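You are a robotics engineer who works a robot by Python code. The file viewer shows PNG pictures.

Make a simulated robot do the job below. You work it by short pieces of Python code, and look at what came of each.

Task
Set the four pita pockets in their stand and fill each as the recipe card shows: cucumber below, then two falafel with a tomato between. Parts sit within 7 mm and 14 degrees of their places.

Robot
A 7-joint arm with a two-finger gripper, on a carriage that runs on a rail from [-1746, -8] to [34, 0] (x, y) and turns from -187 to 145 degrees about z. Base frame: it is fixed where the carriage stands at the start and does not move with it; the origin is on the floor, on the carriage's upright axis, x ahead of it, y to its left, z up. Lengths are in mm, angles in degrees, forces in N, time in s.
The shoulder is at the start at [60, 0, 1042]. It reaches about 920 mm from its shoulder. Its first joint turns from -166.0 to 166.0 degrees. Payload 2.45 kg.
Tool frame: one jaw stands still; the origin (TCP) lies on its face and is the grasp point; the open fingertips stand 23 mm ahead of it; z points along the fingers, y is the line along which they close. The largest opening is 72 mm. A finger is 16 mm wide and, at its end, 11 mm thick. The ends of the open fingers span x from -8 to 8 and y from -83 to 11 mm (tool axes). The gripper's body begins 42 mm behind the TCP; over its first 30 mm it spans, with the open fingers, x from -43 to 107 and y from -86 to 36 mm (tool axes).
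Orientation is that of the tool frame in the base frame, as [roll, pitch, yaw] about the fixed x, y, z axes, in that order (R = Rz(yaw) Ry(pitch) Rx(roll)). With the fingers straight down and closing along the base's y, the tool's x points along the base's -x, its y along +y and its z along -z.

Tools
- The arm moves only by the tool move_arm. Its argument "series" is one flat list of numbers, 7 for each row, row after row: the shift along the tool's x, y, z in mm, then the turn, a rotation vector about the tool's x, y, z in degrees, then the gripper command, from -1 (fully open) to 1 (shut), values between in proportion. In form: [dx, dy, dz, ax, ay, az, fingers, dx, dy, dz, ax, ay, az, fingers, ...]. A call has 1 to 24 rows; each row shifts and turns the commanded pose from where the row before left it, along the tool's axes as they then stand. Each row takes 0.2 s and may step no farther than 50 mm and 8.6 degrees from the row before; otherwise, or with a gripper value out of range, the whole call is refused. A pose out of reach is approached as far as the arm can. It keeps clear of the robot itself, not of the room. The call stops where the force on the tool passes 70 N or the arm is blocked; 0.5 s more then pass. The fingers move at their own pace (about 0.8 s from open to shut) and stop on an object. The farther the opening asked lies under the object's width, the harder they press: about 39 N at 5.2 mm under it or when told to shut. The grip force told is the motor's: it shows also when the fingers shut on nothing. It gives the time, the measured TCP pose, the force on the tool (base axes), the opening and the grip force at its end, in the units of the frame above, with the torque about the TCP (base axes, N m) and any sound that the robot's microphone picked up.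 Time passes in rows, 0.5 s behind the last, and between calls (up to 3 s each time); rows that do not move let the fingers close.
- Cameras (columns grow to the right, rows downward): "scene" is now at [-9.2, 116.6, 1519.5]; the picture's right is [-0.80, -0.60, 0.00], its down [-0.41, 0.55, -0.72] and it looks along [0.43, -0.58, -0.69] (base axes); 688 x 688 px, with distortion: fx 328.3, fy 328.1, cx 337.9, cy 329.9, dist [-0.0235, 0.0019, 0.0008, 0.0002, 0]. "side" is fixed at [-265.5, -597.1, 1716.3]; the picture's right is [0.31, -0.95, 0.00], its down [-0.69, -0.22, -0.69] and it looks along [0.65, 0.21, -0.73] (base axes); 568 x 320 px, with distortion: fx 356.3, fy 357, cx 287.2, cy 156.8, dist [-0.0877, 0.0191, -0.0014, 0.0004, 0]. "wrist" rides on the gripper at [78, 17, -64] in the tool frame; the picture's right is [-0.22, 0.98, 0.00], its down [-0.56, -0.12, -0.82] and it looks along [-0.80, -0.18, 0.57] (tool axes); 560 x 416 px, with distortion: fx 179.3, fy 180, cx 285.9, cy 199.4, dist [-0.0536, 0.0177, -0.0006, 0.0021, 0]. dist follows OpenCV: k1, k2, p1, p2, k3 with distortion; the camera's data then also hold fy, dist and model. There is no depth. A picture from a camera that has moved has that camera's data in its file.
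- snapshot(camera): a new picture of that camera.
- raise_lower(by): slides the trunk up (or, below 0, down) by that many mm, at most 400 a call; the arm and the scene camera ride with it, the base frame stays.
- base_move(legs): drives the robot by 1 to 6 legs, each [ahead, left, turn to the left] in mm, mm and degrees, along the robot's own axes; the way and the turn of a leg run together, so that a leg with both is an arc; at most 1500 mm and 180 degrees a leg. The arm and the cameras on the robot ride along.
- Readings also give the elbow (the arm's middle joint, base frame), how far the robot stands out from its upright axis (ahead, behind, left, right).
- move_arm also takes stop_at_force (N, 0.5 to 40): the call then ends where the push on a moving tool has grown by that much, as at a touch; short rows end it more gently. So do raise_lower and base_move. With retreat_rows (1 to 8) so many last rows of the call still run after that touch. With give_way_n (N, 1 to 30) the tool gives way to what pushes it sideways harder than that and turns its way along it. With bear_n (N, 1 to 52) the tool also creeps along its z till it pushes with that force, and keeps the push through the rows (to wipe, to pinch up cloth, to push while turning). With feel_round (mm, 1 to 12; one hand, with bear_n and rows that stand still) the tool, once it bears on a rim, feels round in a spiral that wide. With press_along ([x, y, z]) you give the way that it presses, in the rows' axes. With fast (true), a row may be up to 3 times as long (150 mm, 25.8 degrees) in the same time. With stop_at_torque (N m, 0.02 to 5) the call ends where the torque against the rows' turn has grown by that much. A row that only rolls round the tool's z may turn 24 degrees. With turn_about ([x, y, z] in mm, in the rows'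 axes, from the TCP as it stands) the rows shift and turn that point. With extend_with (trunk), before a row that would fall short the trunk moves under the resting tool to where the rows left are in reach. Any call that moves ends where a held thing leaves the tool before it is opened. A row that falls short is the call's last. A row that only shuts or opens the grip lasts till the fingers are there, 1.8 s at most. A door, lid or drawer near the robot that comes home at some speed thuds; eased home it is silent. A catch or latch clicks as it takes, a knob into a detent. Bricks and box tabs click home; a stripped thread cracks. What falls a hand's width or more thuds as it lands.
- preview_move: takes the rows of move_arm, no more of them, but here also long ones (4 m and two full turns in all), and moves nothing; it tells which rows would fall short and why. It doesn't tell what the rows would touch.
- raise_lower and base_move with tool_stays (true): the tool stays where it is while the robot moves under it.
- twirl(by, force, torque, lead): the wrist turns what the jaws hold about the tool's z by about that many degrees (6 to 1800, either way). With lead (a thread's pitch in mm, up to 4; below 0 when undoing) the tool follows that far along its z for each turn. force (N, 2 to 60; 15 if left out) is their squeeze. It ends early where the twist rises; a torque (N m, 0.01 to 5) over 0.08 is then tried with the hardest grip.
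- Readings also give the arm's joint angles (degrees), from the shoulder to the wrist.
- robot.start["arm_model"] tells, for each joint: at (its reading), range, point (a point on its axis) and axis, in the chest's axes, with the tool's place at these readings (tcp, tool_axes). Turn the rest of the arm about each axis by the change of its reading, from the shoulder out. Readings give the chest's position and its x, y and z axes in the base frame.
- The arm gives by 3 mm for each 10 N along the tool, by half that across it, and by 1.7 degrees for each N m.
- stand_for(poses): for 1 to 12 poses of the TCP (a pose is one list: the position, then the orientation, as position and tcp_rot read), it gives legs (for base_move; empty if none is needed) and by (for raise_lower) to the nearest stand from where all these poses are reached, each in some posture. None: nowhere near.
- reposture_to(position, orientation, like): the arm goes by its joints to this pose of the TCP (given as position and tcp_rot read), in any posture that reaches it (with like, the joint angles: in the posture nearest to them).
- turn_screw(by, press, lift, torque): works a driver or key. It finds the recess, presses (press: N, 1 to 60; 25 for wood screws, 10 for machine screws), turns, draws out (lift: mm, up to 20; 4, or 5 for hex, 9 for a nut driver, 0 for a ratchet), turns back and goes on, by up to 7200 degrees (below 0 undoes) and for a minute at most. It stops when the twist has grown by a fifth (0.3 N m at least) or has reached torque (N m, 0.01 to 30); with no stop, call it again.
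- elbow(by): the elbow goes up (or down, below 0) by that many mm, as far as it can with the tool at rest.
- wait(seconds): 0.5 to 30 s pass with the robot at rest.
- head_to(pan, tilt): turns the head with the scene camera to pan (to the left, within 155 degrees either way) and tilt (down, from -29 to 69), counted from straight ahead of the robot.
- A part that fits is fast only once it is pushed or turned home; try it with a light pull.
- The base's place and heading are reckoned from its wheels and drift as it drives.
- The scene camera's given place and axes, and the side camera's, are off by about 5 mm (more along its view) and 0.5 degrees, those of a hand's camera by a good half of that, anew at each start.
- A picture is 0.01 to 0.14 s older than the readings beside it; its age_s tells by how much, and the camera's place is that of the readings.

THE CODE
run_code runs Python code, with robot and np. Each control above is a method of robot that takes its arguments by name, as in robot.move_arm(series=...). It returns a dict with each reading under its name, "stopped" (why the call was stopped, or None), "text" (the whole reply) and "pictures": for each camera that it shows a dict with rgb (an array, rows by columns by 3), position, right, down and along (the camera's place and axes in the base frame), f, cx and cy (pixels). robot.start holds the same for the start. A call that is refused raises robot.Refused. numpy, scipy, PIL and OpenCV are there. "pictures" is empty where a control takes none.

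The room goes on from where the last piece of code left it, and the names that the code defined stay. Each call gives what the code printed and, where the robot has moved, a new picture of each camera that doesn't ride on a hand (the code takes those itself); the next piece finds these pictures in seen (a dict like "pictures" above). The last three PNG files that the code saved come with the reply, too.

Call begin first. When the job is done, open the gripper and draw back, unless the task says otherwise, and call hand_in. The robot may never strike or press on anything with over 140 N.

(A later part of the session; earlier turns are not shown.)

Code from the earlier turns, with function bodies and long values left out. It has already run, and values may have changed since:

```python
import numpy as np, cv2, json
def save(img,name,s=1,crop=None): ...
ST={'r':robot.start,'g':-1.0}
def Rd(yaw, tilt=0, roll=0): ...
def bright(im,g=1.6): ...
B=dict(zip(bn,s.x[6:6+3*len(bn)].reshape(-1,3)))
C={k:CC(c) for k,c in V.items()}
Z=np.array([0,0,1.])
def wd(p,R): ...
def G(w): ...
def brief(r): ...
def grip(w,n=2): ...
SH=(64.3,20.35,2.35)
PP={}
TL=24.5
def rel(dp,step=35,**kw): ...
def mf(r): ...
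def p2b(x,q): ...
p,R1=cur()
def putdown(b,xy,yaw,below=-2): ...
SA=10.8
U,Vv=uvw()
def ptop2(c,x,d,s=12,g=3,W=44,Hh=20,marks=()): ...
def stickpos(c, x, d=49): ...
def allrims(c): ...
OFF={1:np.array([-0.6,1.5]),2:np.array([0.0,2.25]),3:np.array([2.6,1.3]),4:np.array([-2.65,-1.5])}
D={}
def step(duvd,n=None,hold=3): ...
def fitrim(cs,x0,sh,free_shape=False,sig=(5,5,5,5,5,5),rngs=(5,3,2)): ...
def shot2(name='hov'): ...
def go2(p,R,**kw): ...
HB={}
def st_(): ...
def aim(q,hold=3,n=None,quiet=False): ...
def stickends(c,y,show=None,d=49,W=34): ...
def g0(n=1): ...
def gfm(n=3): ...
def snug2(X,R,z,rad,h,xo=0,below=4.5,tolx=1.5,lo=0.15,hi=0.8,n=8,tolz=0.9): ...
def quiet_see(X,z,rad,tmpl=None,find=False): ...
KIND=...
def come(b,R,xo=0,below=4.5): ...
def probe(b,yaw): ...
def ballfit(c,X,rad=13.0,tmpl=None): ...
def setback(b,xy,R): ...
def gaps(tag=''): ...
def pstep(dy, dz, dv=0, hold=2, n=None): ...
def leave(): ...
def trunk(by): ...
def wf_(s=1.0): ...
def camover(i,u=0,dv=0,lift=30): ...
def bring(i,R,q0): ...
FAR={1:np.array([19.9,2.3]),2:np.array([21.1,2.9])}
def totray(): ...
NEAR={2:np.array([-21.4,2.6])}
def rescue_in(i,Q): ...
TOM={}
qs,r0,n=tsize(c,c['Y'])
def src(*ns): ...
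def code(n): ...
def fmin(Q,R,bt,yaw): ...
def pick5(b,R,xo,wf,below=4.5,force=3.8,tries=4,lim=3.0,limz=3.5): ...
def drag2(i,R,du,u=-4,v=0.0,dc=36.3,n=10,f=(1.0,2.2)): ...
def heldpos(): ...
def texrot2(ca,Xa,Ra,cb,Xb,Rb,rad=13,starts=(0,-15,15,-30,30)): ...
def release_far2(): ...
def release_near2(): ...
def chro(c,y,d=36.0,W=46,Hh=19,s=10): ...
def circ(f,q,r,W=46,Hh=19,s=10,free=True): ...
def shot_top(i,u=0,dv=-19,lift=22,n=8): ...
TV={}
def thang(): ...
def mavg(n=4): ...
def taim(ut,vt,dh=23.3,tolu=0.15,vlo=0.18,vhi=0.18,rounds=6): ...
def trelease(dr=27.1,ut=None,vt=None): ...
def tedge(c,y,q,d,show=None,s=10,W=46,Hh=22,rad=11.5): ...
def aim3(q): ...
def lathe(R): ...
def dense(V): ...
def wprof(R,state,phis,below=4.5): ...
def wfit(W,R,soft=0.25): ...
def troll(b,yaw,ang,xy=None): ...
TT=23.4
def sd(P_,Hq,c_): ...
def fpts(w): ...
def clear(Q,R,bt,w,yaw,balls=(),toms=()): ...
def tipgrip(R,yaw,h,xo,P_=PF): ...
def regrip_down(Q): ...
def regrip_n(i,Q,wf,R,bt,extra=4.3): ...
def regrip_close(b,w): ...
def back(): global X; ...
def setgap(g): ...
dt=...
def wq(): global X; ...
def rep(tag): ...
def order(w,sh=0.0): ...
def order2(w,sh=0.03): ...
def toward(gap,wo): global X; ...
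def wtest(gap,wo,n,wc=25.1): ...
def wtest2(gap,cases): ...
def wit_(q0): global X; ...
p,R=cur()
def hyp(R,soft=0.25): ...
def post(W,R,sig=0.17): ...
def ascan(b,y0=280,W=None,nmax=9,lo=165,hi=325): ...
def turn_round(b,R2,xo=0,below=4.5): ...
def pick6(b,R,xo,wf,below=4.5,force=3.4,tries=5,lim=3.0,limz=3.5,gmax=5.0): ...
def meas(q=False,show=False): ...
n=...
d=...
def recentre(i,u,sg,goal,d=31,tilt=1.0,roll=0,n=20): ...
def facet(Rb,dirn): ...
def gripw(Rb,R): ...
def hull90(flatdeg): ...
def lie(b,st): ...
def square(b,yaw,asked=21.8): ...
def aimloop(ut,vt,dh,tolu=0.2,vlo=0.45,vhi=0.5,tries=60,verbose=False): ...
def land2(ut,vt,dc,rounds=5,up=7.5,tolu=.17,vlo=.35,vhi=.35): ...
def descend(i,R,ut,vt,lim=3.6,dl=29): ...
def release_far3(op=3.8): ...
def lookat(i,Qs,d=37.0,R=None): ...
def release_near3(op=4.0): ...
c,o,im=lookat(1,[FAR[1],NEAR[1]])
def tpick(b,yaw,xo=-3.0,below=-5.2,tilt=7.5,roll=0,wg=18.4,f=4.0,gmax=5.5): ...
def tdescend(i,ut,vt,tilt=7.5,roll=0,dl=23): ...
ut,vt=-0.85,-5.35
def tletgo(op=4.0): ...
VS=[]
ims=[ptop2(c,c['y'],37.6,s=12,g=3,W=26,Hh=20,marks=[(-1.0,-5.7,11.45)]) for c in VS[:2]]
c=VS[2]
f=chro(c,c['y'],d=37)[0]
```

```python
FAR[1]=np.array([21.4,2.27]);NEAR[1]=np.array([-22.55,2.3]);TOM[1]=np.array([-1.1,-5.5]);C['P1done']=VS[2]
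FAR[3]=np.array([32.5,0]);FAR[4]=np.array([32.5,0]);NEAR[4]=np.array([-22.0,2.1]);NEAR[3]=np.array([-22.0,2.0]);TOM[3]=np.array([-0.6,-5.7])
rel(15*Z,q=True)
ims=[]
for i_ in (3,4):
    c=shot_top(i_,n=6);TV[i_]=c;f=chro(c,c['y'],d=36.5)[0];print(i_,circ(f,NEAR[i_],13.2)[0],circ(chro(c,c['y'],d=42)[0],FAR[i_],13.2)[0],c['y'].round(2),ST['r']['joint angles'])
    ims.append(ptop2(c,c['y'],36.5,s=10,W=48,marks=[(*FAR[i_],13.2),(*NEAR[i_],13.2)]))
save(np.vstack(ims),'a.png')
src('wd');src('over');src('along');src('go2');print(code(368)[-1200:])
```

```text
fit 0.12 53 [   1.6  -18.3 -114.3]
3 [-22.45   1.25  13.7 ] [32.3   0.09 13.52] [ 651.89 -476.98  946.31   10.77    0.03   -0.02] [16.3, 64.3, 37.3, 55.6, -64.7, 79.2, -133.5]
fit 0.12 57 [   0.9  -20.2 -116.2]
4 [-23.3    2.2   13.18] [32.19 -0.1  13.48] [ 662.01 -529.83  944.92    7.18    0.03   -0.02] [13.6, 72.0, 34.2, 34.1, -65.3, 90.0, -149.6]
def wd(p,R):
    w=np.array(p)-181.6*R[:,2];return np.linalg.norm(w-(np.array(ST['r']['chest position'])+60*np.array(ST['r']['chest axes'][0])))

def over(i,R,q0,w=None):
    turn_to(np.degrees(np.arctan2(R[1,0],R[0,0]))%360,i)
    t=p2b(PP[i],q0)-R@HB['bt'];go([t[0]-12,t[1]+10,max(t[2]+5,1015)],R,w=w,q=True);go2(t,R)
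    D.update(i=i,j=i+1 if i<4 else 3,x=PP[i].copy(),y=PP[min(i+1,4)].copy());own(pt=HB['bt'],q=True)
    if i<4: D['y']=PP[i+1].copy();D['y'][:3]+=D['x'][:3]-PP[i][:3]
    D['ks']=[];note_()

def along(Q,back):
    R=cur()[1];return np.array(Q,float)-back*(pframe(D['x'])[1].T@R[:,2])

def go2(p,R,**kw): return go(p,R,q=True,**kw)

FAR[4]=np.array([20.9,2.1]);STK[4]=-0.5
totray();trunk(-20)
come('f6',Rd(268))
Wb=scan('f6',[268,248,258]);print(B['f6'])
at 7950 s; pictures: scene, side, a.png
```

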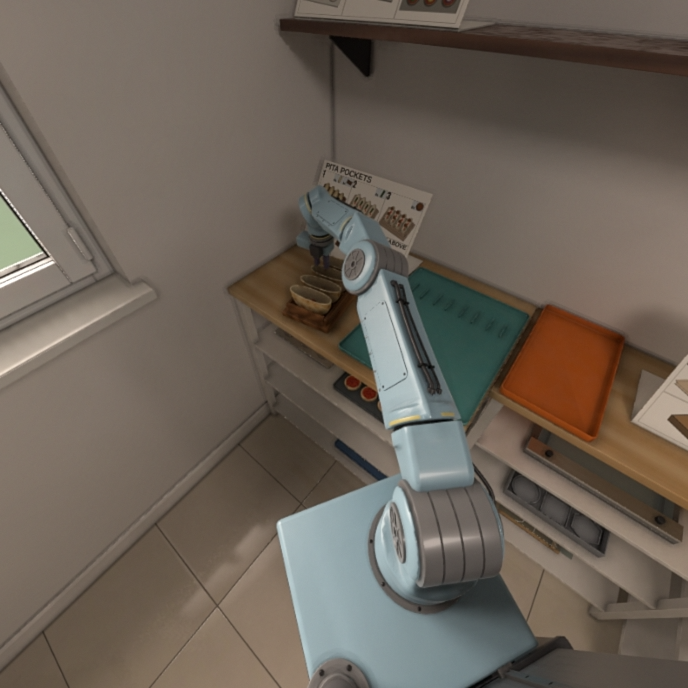

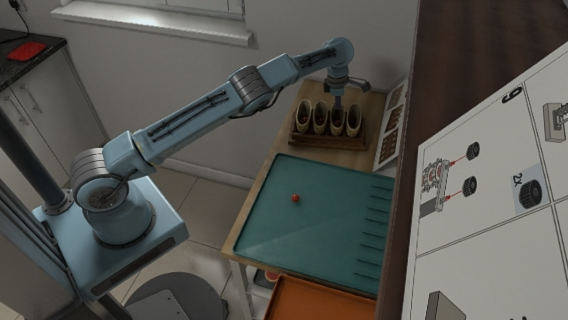

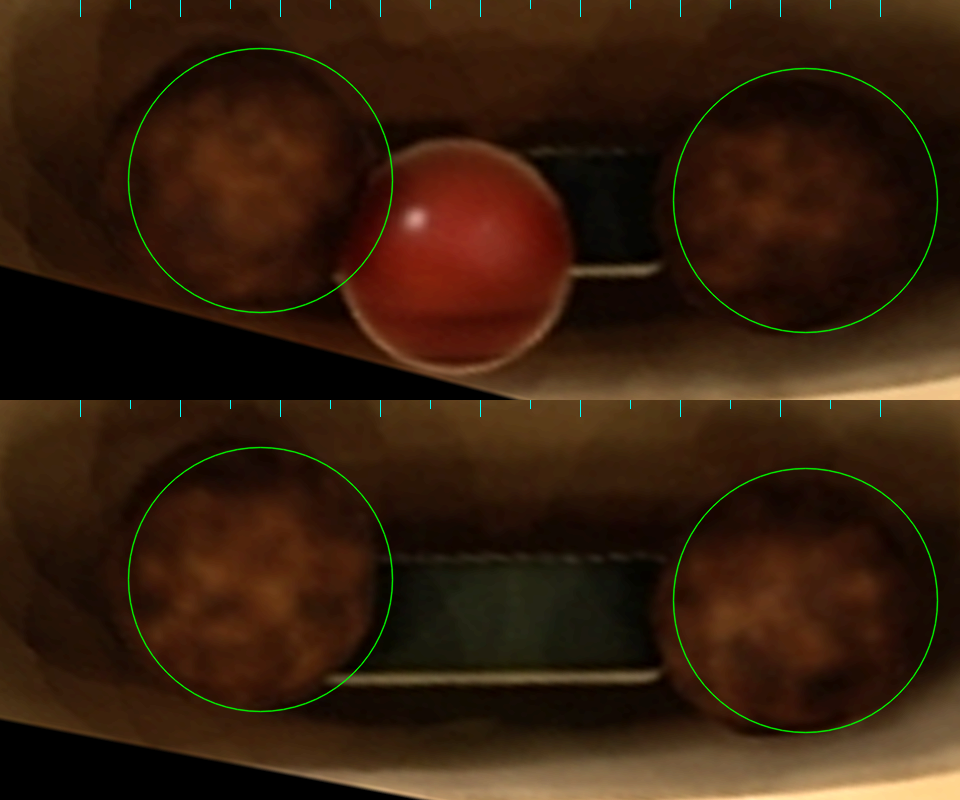

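```python
NEAR[4]=np.array([-23.7,2.1]);NEAR[3]=np.array([-24.0,2.0]);TOM[3]=np.array([-2.3,-5.7])
print(ST['r']['trunk travel left (down, up)'])
Q=np.array([-23.7,2.1,36.6]);yw=PP[4][3];res=[]
for ps in (0,4,8,12):
  for roll in (-3,0,3,6):
    for tilt in (2,4.5,7,10):
      for h in (-1,1.5,3.5):
        for xo in (-4,-3,-2,-1,0,1,2):
            R_=Rd(270+yw+ps,tilt,roll);bt=np.array([xo,-13.2-0.7,TT+h]);a=clear(Q,R_,bt,30,yw)
            res.append((min(a.values()),ps,roll,tilt,h,xo,round(wd(p2b(PP[4],Q)-R_@bt,R_)),a))
res.sort(key=lambda t:-t[0])
for h in (-1,1.5,3.5):
    for r_ in [r_ for r_ in res if r_[4]==h and r_[6]<735][:4]:print(r_)
```

```text
[-582.0, 8.0]
(0.2, 0, -3, 7, -1, -3, 730, {'fixtip': 0.4, 'fixrim': 0.2, 'movtip': 7.3, 'movrim': 5.9})
(0.2, 4, 0, 4.5, -1, -1, 729, {'fixtip': 0.2, 'fixrim': 0.5, 'movtip': 5.5, 'movrim': 3.0})
(0.1, 4, -3, 7, -1, -2, 729, {'fixtip': 0.1, 'fixrim': 0.7, 'movtip': 6.4, 'movrim': 2.4})
(-0.1, 0, 0, 4.5, -1, -2, 729, {'fixtip': -0.0, 'fixrim': -0.1, 'movtip': 8.2, 'movrim': 6.3})
(0.8, 4, -3, 7, 1.5, -2, 729, {'fixtip': 1.1, 'fixrim': 0.8, 'movtip': 6.6, 'movrim': 2.5})
(0.6, 0, -3, 7, 1.5, -4, 731, {'fixtip': 0.6, 'fixrim': 1.2, 'movtip': 7.1, 'movrim': 6.9})
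(0.6, 0, 0, 4.5, 1.5, -3, 730, {'fixtip': 0.6, 'fixrim': 0.9, 'movtip': 8.2, 'movrim': 7.4})
(0.6, 4, 0, 4.5, 1.5, -1, 728, {'fixtip': 1.0, 'fixrim': 0.6, 'movtip': 5.7, 'movrim': 3.0})
(1.3, 0, -3, 7, 3.5, -4, 731, {'fixtip': 1.3, 'fixrim': 1.4, 'movtip': 7.7, 'movrim': 6.7})
(1.1, 4, -3, 7, 3.5, -3, 729, {'fixtip': 1.1, 'fixrim': 1.9, 'movtip': 7.7, 'movrim': 3.2})
(1.1, 4, 3, 2, 3.5, -1, 729, {'fixtip': 1.1, 'fixrim': 1.4, 'movtip': 6.2, 'movrim': 4.9})
(1.0, 0, 0, 4.5, 3.5, -3, 730, {'fixtip': 1.3, 'fixrim': 1.0, 'movtip': 8.6, 'movrim': 7.4})
at 7950 s; pictures: none, as the robot has not moved
```

```python
trunk(-8)
R=Rd(270+PP[4][3]+2,5.5,-1);HB.update(b='x')
regrip_n(4,[-23.7,2.1,36.6],25.3,R,[-2.3,-13.2,TT+0.3],extra=7.5)
print(clear(D['tx'],C['hov']['tcp'][1],HB['bt'],32.8,D['x'][3]),ST['r']['trunk travel left (down, up)'],ST['r']['joint angles'])
```

```text
above gap fixed 0.84 moving 6.66  x -1.29 z 11.52 F [0.06, 0.14, 0.14] pita [ -0.72   2.68 945.78] yaw -3.97 roll [-0.1 -0. ]
  in gap fixed 0.91 moving 6.59  x -0.92 z 7.52 F [0, 0, 0] pita [ -0.65   2.7  944.78] yaw -3.99 roll [-0.1 -0. ]
  in gap fixed 0.92 moving 6.58  x -0.26 z -0.95 F [0.28, 0.2, 0.35] pita [ -0.56   2.99 945.7 ] yaw -3.99 roll [-0. -0.]
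{'fixtip': -0.3, 'fixrim': 0.6, 'movtip': 7.8, 'movrim': 4.6} [-562.0, 28.0] [18.5, 76.9, 34.6, 29.0, -65.6, 89.8, -157.1]
at 7964 s; pictures: scene, side
```

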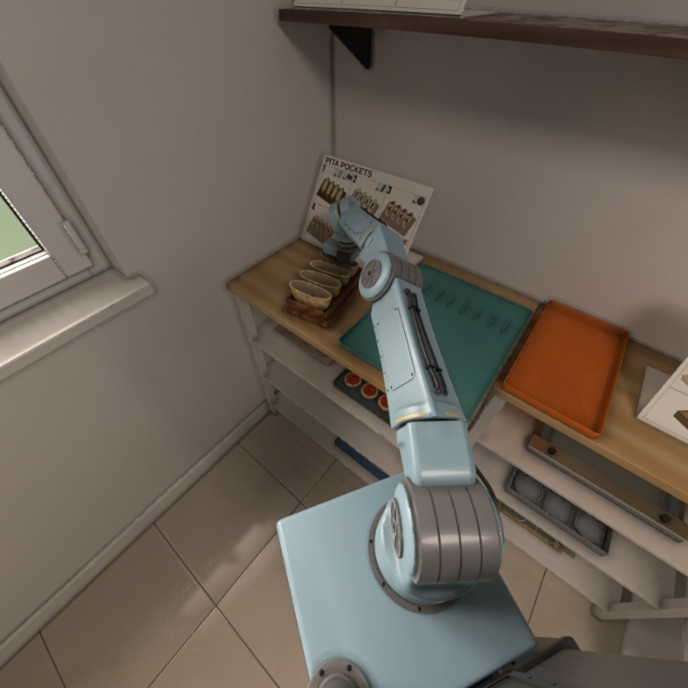

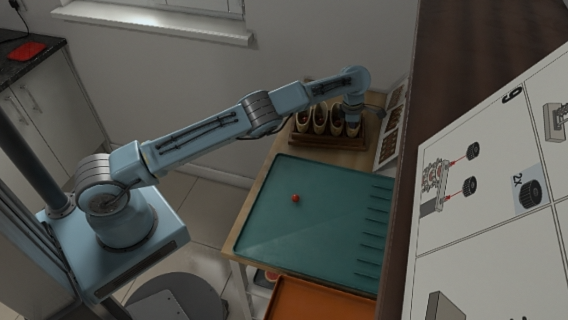

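```python
step([0.6,0,0],n=1);gaps('snug')
grip(22.0,4);e=gaps('held');assert ST['r']['width']>22.8 and ST['r']['grasp_force']>5
HB['bt']=np.array([-2.3+e[0],-ST['r']['width']/2-0.4,HB['bt'][2]+e[2]]);HB['w']=ST['r']['width']
trunk(4);meas();trunk(min(22,ST['r']['trunk travel left (down, up)'][1]-0.5));meas();step([1,0,-14],n=4,hold=1);meas();leave();brief(ST['r']);assert ST['r']['width']>22.6
del NEAR[4];HB['b']='f6';KIND['f']['z']=875.8
totray();trunk(ST['r']['trunk travel left (down, up)'][1]-16)
ca,cb=setback('f6',(320,-510),Rd(270,5.5,-1))
W6_=ascan('f6',270,nmax=8,lo=195,hi=305)
```

```text
snug gap fixed 0.10 moving 7.40  x 0.39 z -0.97 F [-0.13, -0.1, 0.0] pita [ -0.76   2.35 945.8 ] yaw -3.84 roll [-0.1 -0. ]
t 7966.5 pos [624.9, -532.9, 931.1] F [-0.1, -0.4, 0.1] w 24.6 gf 19.9 J [18, 77, 34, 28, -65, 90, -157] 
  held gap fixed -0.01 moving -3.29  x -0.44 z -0.45 F [-0.02, -0.39, 0.15] pita [ -0.88   3.04 945.19] yaw -4.08 roll [0. 0.]
  ball [-24.12   1.99  32.67] F [0, 0, 0] pita [ -0.99   3.11 945.25] yaw -4.22 roll [-0.  0.]
  ball [-24.27   2.29  10.88] F [0, 0, 0] pita [ -0.81   2.82 945.49] yaw -4.08 roll [-0.2 -0.1]
  ball [-22.68   1.9   -3.67] F [0, 0, 0] pita [ -1.39   3.3  944.92] yaw -3.97 roll [-0.1  0. ]
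t 7971.1 pos [624.8, -533.7, 1004.8] F [0.0, -0.5, 0.6] w 24.6 gf 20.3 J [16, 75, 33, 22, -67, 98, -163] 
   err [ 1.21 -1.08 -1.52] [ 0.26 -0.08 -0.05]
set down [ -3.4 -12.8  22.1] [ 320.7 -509.2  875.8] (array([1.6, 1.2, 1.2]), 0.83)
  yaw 270 width 24.54 before [ -0.1 -13.7  19.7] after [ -0.9 -13.5  19.7]
  yaw 235 width 24.05 before [ -0.4 -13.7  20.1] after [ -0.3 -13.1  20.2]
  yaw 212 width 24.98 before [  0.6 -13.4  19.7] after [  1.  -13.2  19.7]
  yaw 195 width 25.54 before [  0.1 -13.5  20. ] after [ -0.9 -13.5  20. ]
  yaw 261 width 24.24 before [ -0.4 -13.9  20.2] after [ -0.7 -13.3  20.2]
  yaw 290 width 25.37 before [ -0.7 -13.8  19.8] after [ -0.8 -13.7  19.8]
  yaw 265 width 24.81 before [  0.3 -13.7  20.4] after [ -0.1 -13.2  20.4]
  yaw 241 width 23.76 before [  0.5 -13.3  19.8] after [  0.7 -12.7  19.8]
f6 state 62 flat 64 P(state) [0.   0.   0.9  0.09] [(0, 95, np.float64(0.56)), (32.1, 151, np.float64(0.52)), (61.9, 59, np.float64(0.46)), (90, 67, np.float64(0.42))] [ 315.6 -508.5  875.8]
at 8046 s; pictures: scene, side
```

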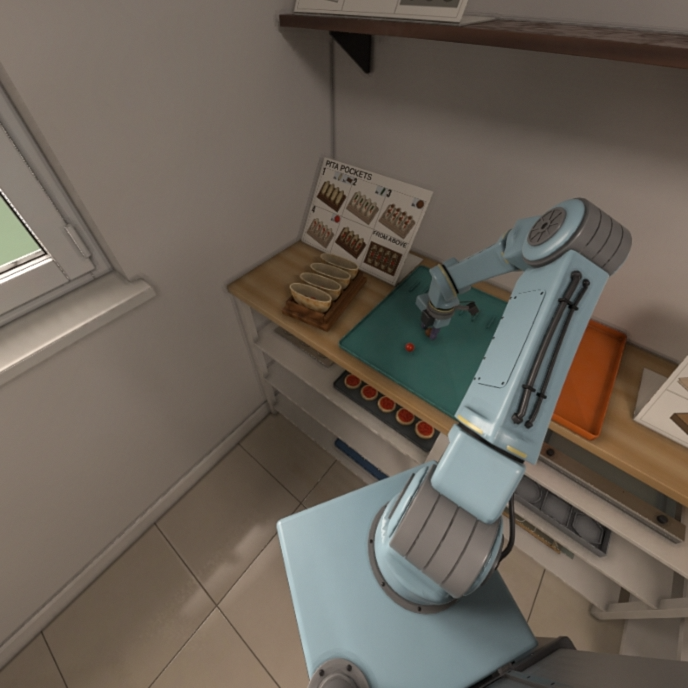

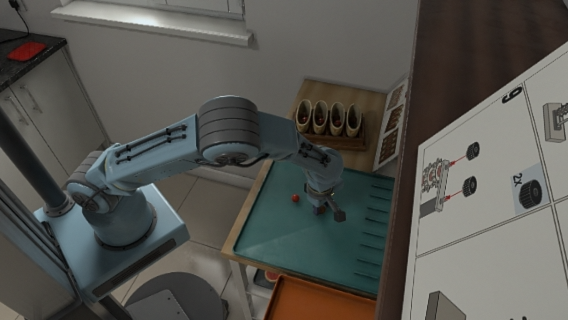

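```python
def to90(b,fl,first=29):
    KIND['f']['z']=875.6;B[b][2]=875.6
    troll(b,fl,first);w=square(b,fl+28)
    if w>24.25:
        w2=square(b,fl+45);print('not level',w,w2)
        if w2<23.9: print('upright');lie(b,0);return 0
        if w2>w+0.3: troll(b,fl,first)
        else: troll(b,fl,-first);troll(b,fl,-first)
        w=square(b,fl+28)
    lie(b,90);return 90 if w<24.25 else None
w=square('f6',242);assert w<23.8
print(to90('f6',242),B['f6'])
```

```text
square 242 width 23.25 turn [-0.3  0.8  0.7] [-0.2 -1.  -0.8] [  0.03 -12.41  19.61]
roll: gf 10.5 [ -0.8 -11.8  20.5]
set [ 315.2 -507.8  875.6]
  square 270 width 24.97 turn [-1.1 -0.3 -0.8] [-3.6 -0.1  0.9] [ -1.62 -12.87  19.87]
  square 287 width 24.11 turn [-1.8 -0.7  0.7] [1.5 0.9 1. ] [  0.73 -12.71  20.34]
not level 24.97 24.113333333333333
roll: gf 10.8 [ -0.2 -12.1  20.9]
set [ 320.8 -509.9  875.6]
roll: gf 10.6 [ -0.2 -12.1  21.2]
set [ 321.7 -508.9  875.6]
  square 270 width 24.10 turn [-0.2 -0.3 -0.4] [-0.2  0.5 -0.8] [  0.48 -12.17  19.85]
90 [ 321.42 -510.06  875.33]
at 8134 s; pictures: scene, side
```

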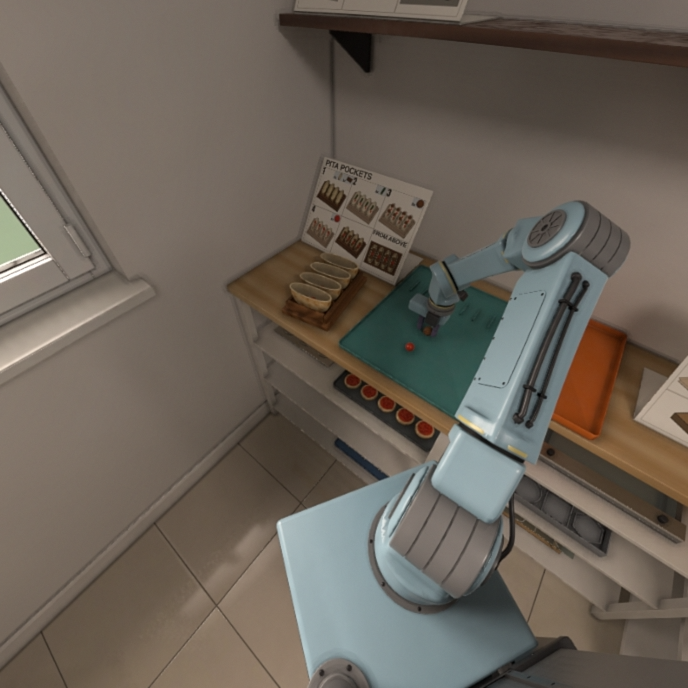

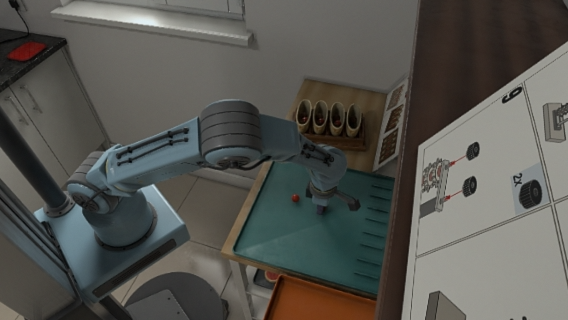

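```python
FL={'f6':242}
rel(50*Z,q=True);trunk(ST['r']['trunk travel left (down, up)'][1]-16);go2([480,-450,1015],Rd(280,0,15))
print(wd(p2b(PP[4],[32.3,0,42.8])-Rd(277,0,22)@np.array([0,-12.6,TL+4.8]),Rd(277,0,22)))
rescue_in(4,[32.5,0.0,42.8]);print(ST['r']['joint angles'],ST['r']['trunk travel left (down, up)'])
```

```text
728.255054116209
  aim [29.88 -0.01 36.31] ball [30.33  0.27 37.27] F [-0.07, -0.1, 0.11] pita [ -0.38   0.34 944.35] yaw -4.05 roll [-0.1  0. ]
  aim [31.   -0.01 39.09] ball [30.38  0.22 38.74] F [0.16, 0.31, -0.09] pita [  0.61   0.24 943.23] yaw -4.04 roll [-0.2 -0. ]
  aim [31.75 -0.   40.95] ball [31.33  0.76 41.99] F [0.41, -0.44, -0.15] pita [  0.45  -0.27 944.55] yaw -4.08 roll [-0.1  0. ]
  aim [32.13 -0.   41.87] ball [30.94 -0.5  43.09] F [-0.12, -0.36, 0.06] pita [  1.36   0.75 944.88] yaw -4.01 roll [-0.2 -0. ]
  aim [32.5  0.  42.8] ball [31.86 -0.03 43.02] F [-0.04, -0.14, 0.19] pita [  0.93   0.52 944.02] yaw -4.25 roll [-0.1 -0. ]
[22.0, 80.7, 43.3, 27.8, -48.4, 73.9, -156.4] [-574.0, 16.0]
at 8150 s; pictures: scene, side
```

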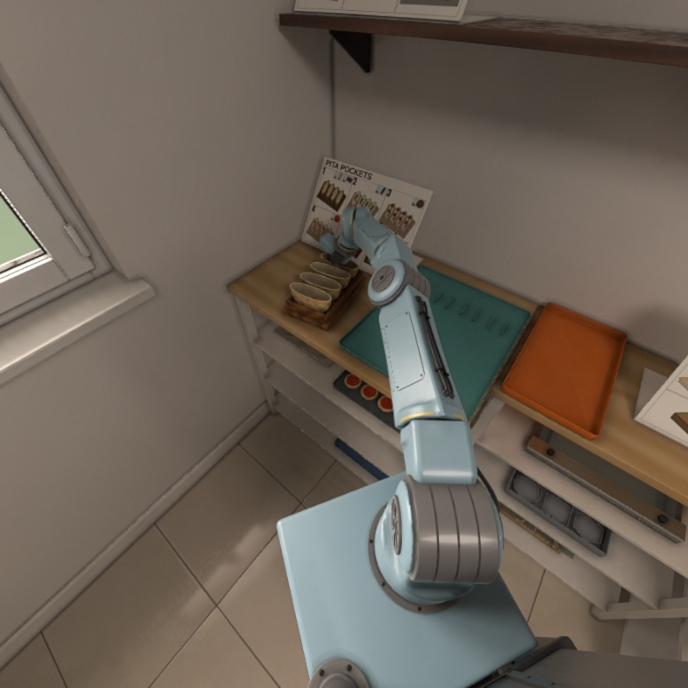

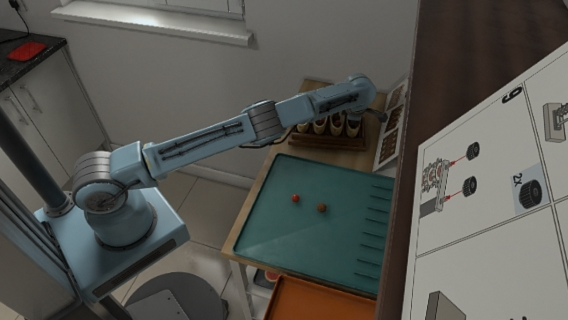

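```python
aim([32.9,0.1,43.5])
grip(21.0,4);meas();assert ST['r']['width']>22.0
pstep(0,-4);meas();print(ST['r']['width'],ST['r']['grasp_force'])
pstep(0,-20,hold=1);meas();pstep(0,-22,hold=1);meas();leave();brief(ST['r']);assert ST['r']['width']>22.0
del FAR[4]
c=shot2();p,R1=c['tcp'];X_=p+R1@HB['bt'];o,d,r,r0,n,e=ballfit(c,X_,13.2);dt=R1.T@d;ot=R1.T@(o-p);print(r0,n,e,[(ot+dt*(x_-ot[0])/dt[0]).round(1) for x_ in (-1,0,1)])
save(cv2.resize(bright(c['rgb'],2)[115:225,225:335],None,fx=6,fy=6,interpolation=cv2.INTER_CUBIC),'a.png')
```

```text
aim [32.9  0.1 43.5] ball [32.   -0.29 43.65] F [0.05, 0.25, 0.25] pita [  1.28   0.64 943.98] yaw -4.03 roll [-0.2  0. ]
t 8152.5 pos [671.8, -529.6, 924.0] F [1.1, -0.3, 0.9] w 23.8 gf 21.5 J [21, 81, 43, 27, -48, 74, -156] 
  ball [32.52 -0.4  43.18] F [0.25, 0.28, 0.21] pita [  0.78   0.78 943.52] yaw -4.04 roll [-0.2 -0. ]
  ball [30.97 -0.13 39.56] F [-0.11, 0.05, -0.32] pita [  0.79   0.49 943.58] yaw -3.98 roll [-0.1 -0. ]
23.3 15.5
  ball [23.48  0.61 20.77] F [0, 0, 0] pita [  0.76  -0.34 943.37] yaw -3.78 roll [-0.2 -0. ]
  ball [15.52 -1.28 -1.14] F [0, 0, 0] pita [  0.61   1.57 941.86] yaw -3.82 roll [0. 0.]
t 8158.1 pos [641.2, -532.5, 999.5] F [-1.0, -0.5, -0.8] w 23.3 gf 15.5 J [28, 71, 47, 40, -51, 74, -152] 
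Traceback (most recent call last):
  File "code465", line 6, in <module>
    c=shot2();p,R1=c['tcp'];X_=p+R1@HB['bt'];o,d,r,r0,n,e=ballfit(c,X_,13.2);dt=R1.T@d;ot=R1.T@(o-p);print(r0,n,e,[(ot+dt*(x_-ot[0])/dt[0]).round(1) for x_ in (-1,0,1)])
                                                          ~~~~~~~^^^^^^^^^^^
  File "code162", line 5, in ballfit
    assert m.sum()>8,'no outline'
           ^^^^^^^^^
AssertionError: no outline
at 8158 s; pictures: scene, side
```

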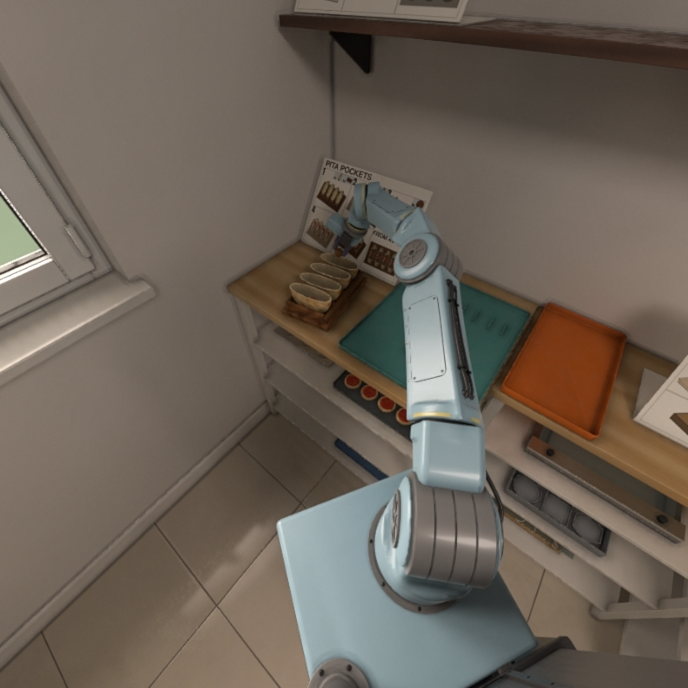

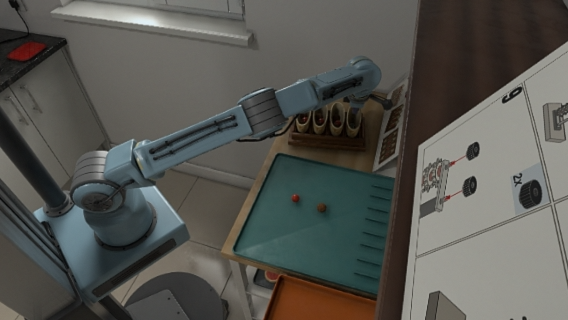

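```python
putdown('f5',(405,-495),262,below=-4)
KIND['f']['z']=875.6;B['f5'][2]=875.6
trunk(ST['r']['trunk travel left (down, up)'][1]-16)
come('f5',Rd(262))
def sscan(b,y0,W=None,nmax=6,lo=195,hi=305):
    # firm squeezes: narrow widths mark the facets
    global probe
    return ascan(b,y0,W,nmax=nmax,lo=lo,hi=hi)
W5_=ascan('f5',262,nmax=7,lo=185,hi=305)
```

```text
t 8164.6 pos [392.4, -492.6, 904.4] F [0.8, -0.9, 0.8] w 23.3 gf 15.2 J [47, 55, 34, 94, -54, 51, -120] STOP stopped in row 8: the force on the tool changed by as much as was asked; the commanded pose now lies on the row's line, as far along as the tool got
   err [-1.06  0.78  4.9 ] [0.  0.  0.1]
t 8165.7 pos [393.8, -493.3, 905.0] F [-0.1, -0.9, -0.9] w 33.2 gf 0.0 J [47, 55, 34, 94, -54, 51, -120] 
f5 [ 403.78 -495.55  875.4 ] 12.954014253873073 6
  yaw 262 width 25.46 before [  1.2 -13.9  20.2] after [  1.  -13.9  20.2]
  yaw 190 width 24.96 before [ -0.1 -13.4  19.9] after [  0.1 -12.5  19.9]
  yaw 205 width 24.02 before [  0.1 -13.7  20.7] after [ -0.3 -12.6  20.7]
  yaw 247 width 24.99 before [  0.1 -13.7  19.7] after [  0.2 -13.6  19.7]
  yaw 210 width 24.07 before [ -1.2 -13.5  19.7] after [ -1.5 -12.8  19.7]
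  yaw 202 width 24.45 before [ -0.1 -13.3  20.1] after [ -1.4 -12.3  20. ]
  yaw 185 width 24.45 before [ -1.4 -13.9  20.5] after [ -2.3 -12.8  20.5]
f5 state 90 flat 28 P(state) [0.   0.01 0.29 0.7 ] [(0, 73, np.float64(0.53)), (32.1, 115, np.float64(0.42)), (61.9, 28, np.float64(0.36)), (90, 179, np.float64(0.38))] [ 414.5 -477.4  875.6]
at 8225 s; pictures: scene, side
```

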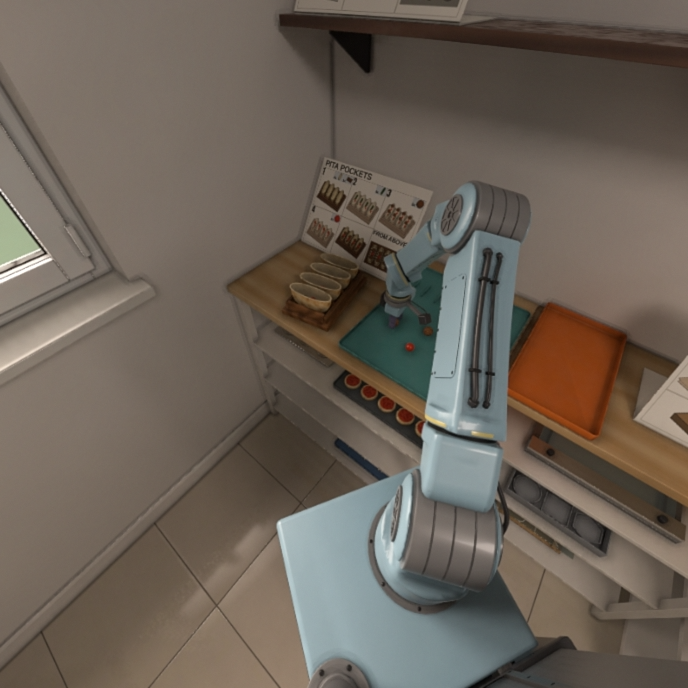

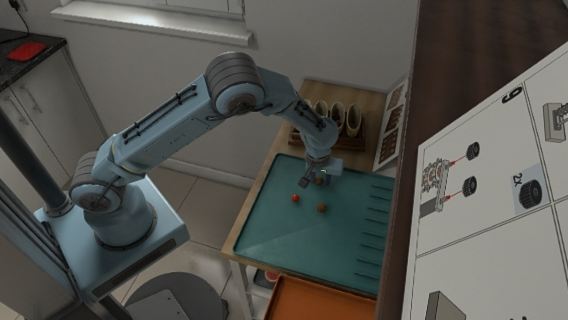

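```python
SQ={}
for y_ in (179.5,207.5,235.5): SQ[y_]=square('f5',y_);print(B['f5'].round(1))
```

```text
square 179.5 width 24.98 turn [0.5 0.2 0.4] [-1.  -0.  -0.8] [  0.91 -12.37  20.18]
[ 412.7 -475.1  875.6]
  square 207.5 width 23.29 turn [-0.9 -0.8 -1. ] [0.4 0.4 0.4] [ -0.63 -12.31  20.05]
[ 414.3 -474.4  875.6]
  square 235.5 width 24.63 turn [ 1.2  0.6 -0.3] [-1.1  0.1 -0.5] [ -0.8  -13.23  19.74]
[ 416.6 -476.6  875.6]
at 8250 s; pictures: scene, side
```

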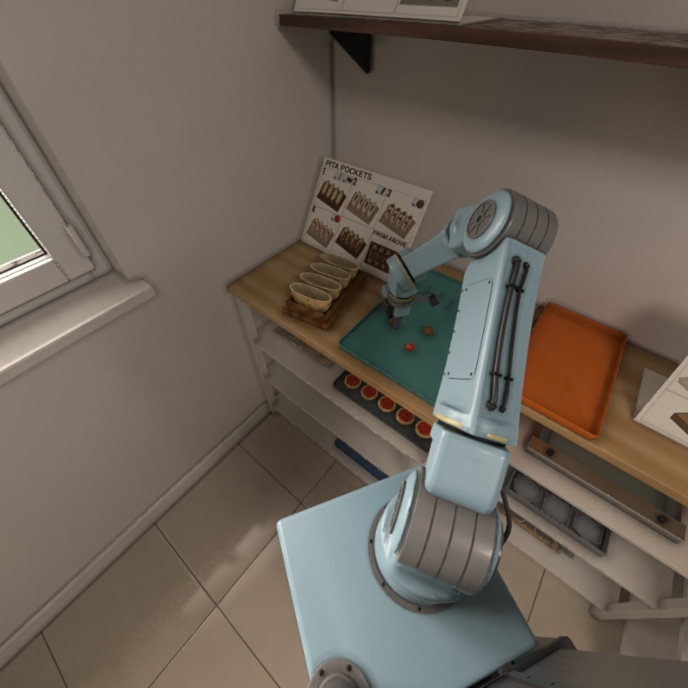

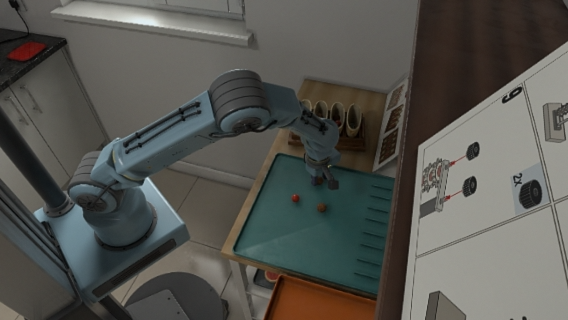

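```python
def firm(b,R,xo=-1.0,below=4.5,ask=21.8):
    K=KIND[b[0]];turn_round(b,R,xo,below);c0=snug2(B[b],R,K['z'],K['rad'],12.3,xo=xo,below=below,tolx=0.8,lo=0.1,hi=0.9)
    ST['g']=G(ask);g0(5);gf=gfm(3);c2=quiet_see(c0['Y'],K['z'],K['rad']);q=c2['q'];w=ask+gf/7.5;assert gf>6
    HB.update(c=c2,bt=q.copy(),w=w,hq=q.copy(),b=b,rot=np.zeros(3),rt=np.zeros(3),Rpick=R);print('firm',round(w,2),q.round(2))
FL['f5']=207.5
firm('f5',Rd(207.5,4,0))
R=Rd(270+PP[4][3],7.5,0)
bring(4,R,(0,0));c,y=camover(4,u=0,dv=10,lift=26);C['s4']=c
print('stick',stickends(c,y)[0],stickpos(c,y));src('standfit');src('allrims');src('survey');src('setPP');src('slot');print(SA,U,Vv)
save(cv2.resize(bright(c['rgb'],1.6),None,fx=2,fy=2,interpolation=cv2.INTER_CUBIC),'a.png')
```

```text
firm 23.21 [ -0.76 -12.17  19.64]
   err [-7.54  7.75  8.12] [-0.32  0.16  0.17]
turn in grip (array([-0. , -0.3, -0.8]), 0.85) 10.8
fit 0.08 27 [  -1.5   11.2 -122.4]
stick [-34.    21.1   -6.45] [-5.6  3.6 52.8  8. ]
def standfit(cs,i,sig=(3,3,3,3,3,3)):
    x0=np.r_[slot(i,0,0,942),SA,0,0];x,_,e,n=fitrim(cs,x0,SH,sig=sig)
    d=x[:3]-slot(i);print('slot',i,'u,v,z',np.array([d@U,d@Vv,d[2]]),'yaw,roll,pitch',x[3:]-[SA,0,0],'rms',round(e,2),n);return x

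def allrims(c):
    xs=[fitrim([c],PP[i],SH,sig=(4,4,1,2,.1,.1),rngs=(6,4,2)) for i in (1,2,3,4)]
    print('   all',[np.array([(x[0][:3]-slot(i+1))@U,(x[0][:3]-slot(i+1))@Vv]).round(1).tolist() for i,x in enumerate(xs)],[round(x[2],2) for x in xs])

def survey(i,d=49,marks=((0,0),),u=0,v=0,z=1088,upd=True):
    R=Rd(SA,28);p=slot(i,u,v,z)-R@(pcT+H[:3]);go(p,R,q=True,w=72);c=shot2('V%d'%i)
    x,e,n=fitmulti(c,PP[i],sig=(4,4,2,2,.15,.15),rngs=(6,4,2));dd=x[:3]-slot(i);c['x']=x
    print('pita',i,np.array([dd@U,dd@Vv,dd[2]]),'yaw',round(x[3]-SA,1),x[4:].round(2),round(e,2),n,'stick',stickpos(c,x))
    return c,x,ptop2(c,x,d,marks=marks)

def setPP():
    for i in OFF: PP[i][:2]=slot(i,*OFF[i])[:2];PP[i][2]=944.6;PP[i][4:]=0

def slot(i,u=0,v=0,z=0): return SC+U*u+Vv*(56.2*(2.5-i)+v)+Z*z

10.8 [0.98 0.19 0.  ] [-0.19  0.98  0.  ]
at 8269 s; pictures: scene, side, a.png
```

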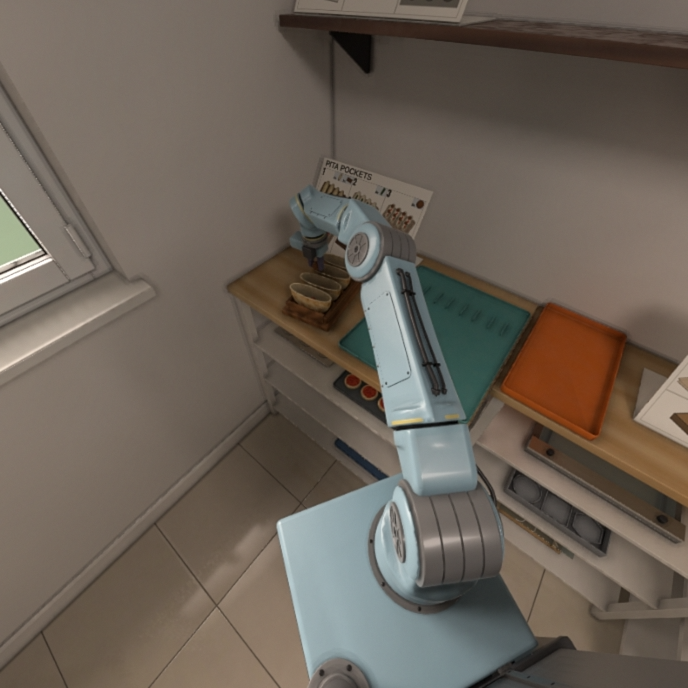

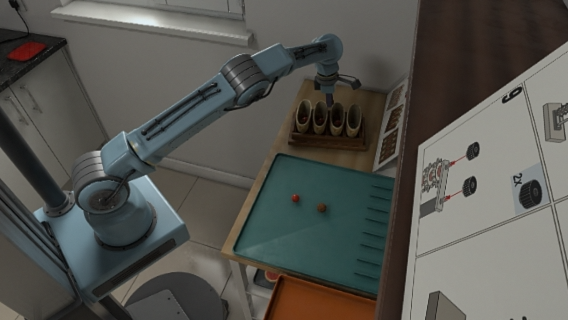

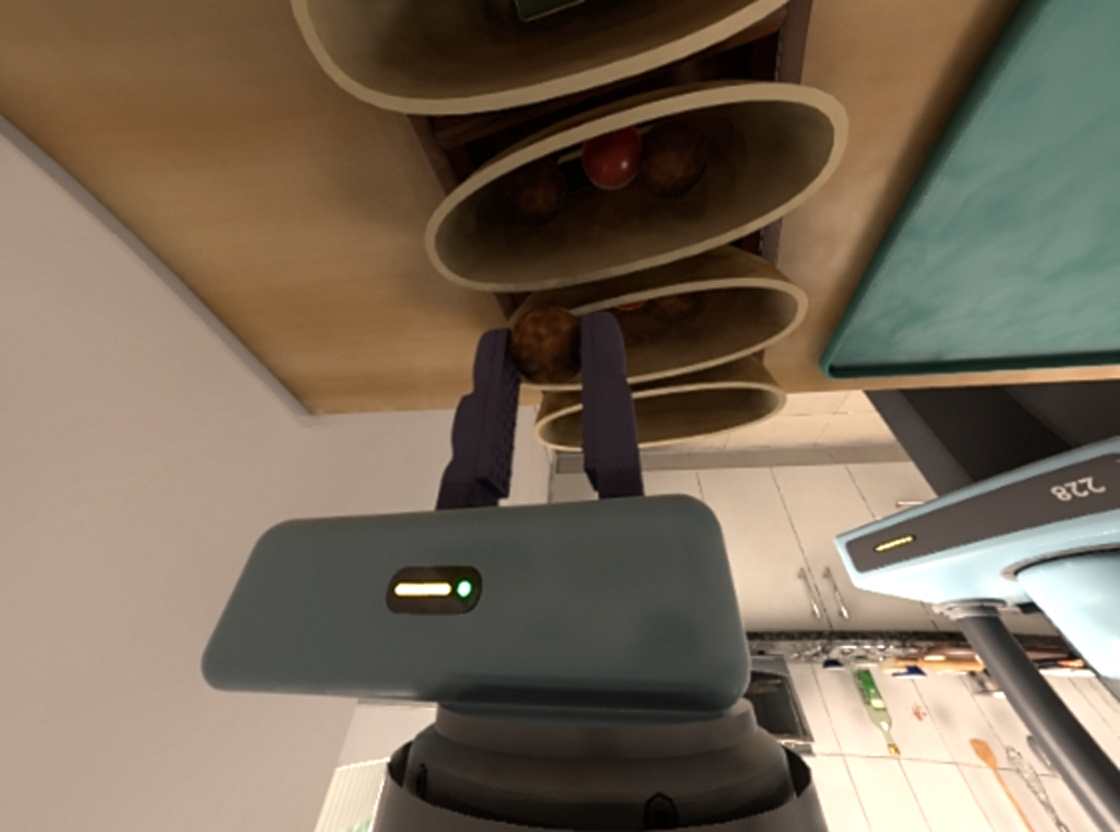

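```python
c,y=camover(4,u=0,dv=-20,lift=24);C['s4']=c
print('stick',stickends(c,y)[0],stickpos(c,y));allrims(c)
xs=[fitrim([c],PP[i],SH,sig=(4,4,1,2,.1,.1),rngs=(6,4,2))[0] for i in (1,2,3,4)];print([np.round([x[2],x[3]-SA],1).tolist() for x in xs],OFF)
save(cv2.resize(bright(c['rgb'],1.6),None,fx=2,fy=2,interpolation=cv2.INTER_CUBIC),'a.png');print(ST['r']['joint angles'],ST['r']['trunk travel left (down, up)'])
```

```text
fit 0.11 58 [   0.5  -19.5 -121. ]
stick [-25.8   20.7   -2.55] [-2.5 -0.2 46.2 14. ]
   all [[1.6, 1.0], [1.3, 1.1], [0.3, 0.1], [-0.6, 0.9]] [np.float64(0.14), np.float64(0.14), np.float64(0.11), np.float64(0.11)]
[[943.5, -1.6], [943.9, -0.4], [944.0, -0.0], [944.2, -3.7]] {1: array([1.94, 0.34]), 2: array([1.82, 1.14]), 3: array([0.87, 0.21]), 4: array([0.05, 1.1 ])}
[11.9, 71.2, 29.7, 32.4, -62.0, 90.9, -149.6] [-574.0, 16.0]
at 8271 s; pictures: scene, side, a.png
```

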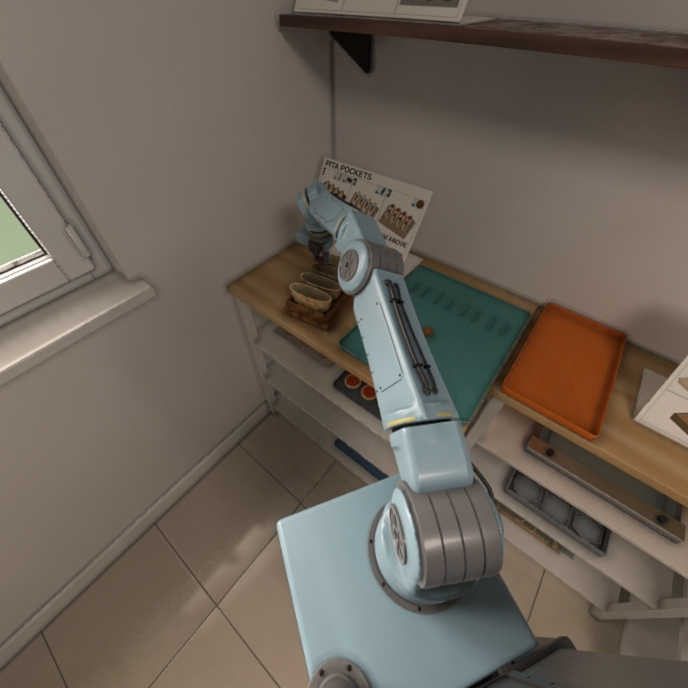

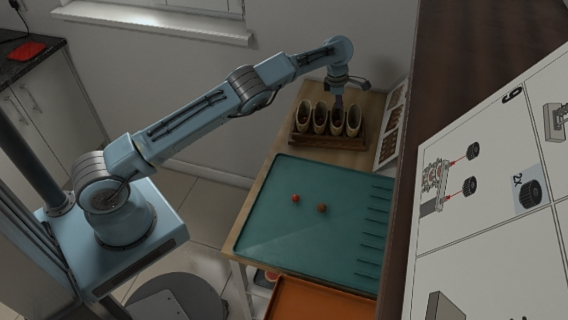

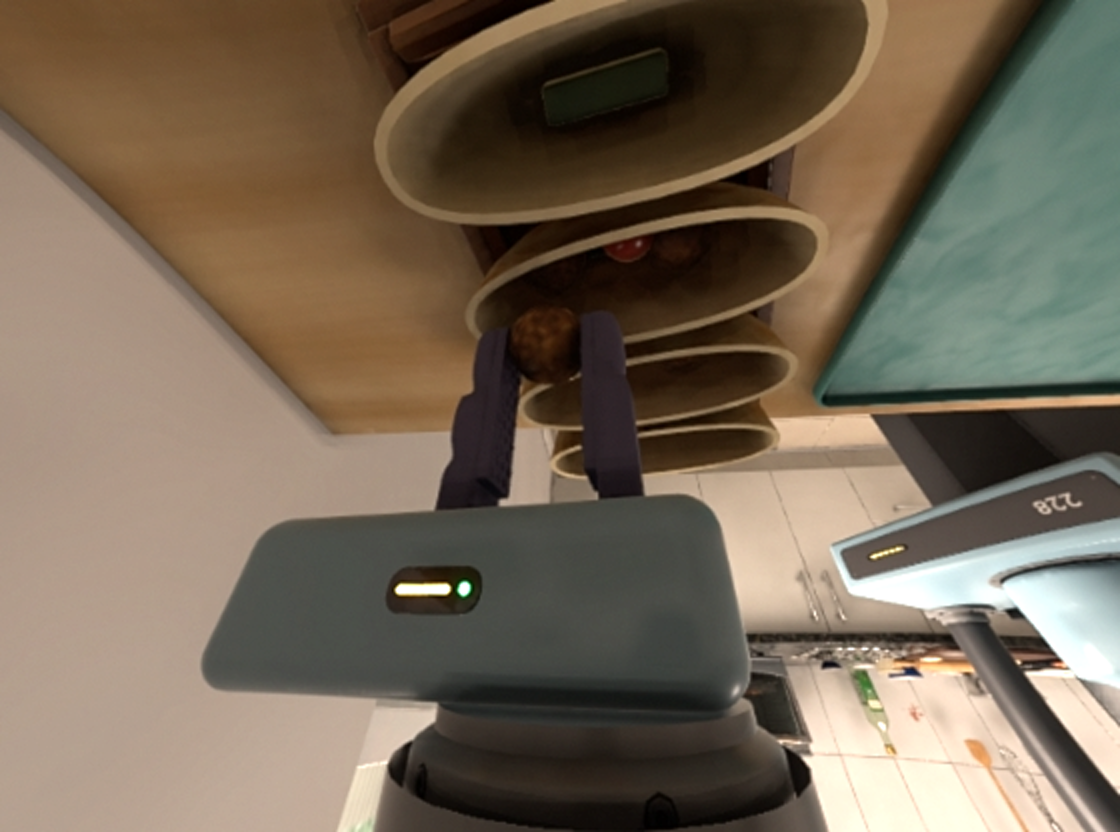

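```python
R=Rd(270+PP[4][3],7.5,5)
c,y,e=drag2(4,R,3.3,u=-3,dc=36.6,n=14,f=(0.8,1.6))
save(ptop2(c,y,49,marks=[(0,0)]),'a.png'); print(y)
```

```text
turn in grip (array([-0.2, -0.8, -0.5]), 0.86) 10.5
  aim [-3.1  0.  33. ] ball [-2.76  1.03 32.44] F [0.04, 0.19, -0.3] pita [ -1.93  -0.38 944.83] yaw -3.93 roll [-0.2 -0. ]
  ball [-2.72  0.98 36.45] F [-0.11, -0.03, 0.46] pita [ -1.96  -0.27 944.57] yaw -3.92 roll [0. 0.]
  ball [-3.3   1.99 36.55] F [-0.52, 0.07, 0.95] pita [ -1.46  -1.65 944.23] yaw -3.83 roll [0. 0.]
  ball [-2.91  1.59 36.64] F [-0.56, 0.95, 2.78] pita [ -1.05  -1.57 944.22] yaw -3.88 roll [-0.2 -0. ]
  ball [-1.42  0.73 36.56] F [-0.62, 0.39, 1.95] pita [ -1.71  -0.96 944.43] yaw -3.85 roll [0. 0.]
  ball [-1.36  0.66 36.44] F [0.27, -0.14, 0.86] pita [ -0.98  -1.26 944.62] yaw -3.89 roll [0. 0.]
  ball [ 0.16  0.55 36.35] F [0.07, 0.28, 0.16] pita [ -1.68  -1.37 944.44] yaw -3.70 roll [-0.1 -0. ]
turn in grip (array([-0.2, -0.8, -0.7]), 0.88) 10.6
fit 0.14 55 [  -3.3  -18.9 -117.8]
stick [-24.5  22.1  -1.2] [-1.2 -0.7 46.4 13.8]
[ 662.45 -529.68  945.25    7.2     0.03    0.01]
at 8294 s; pictures: scene, side, a.png
```

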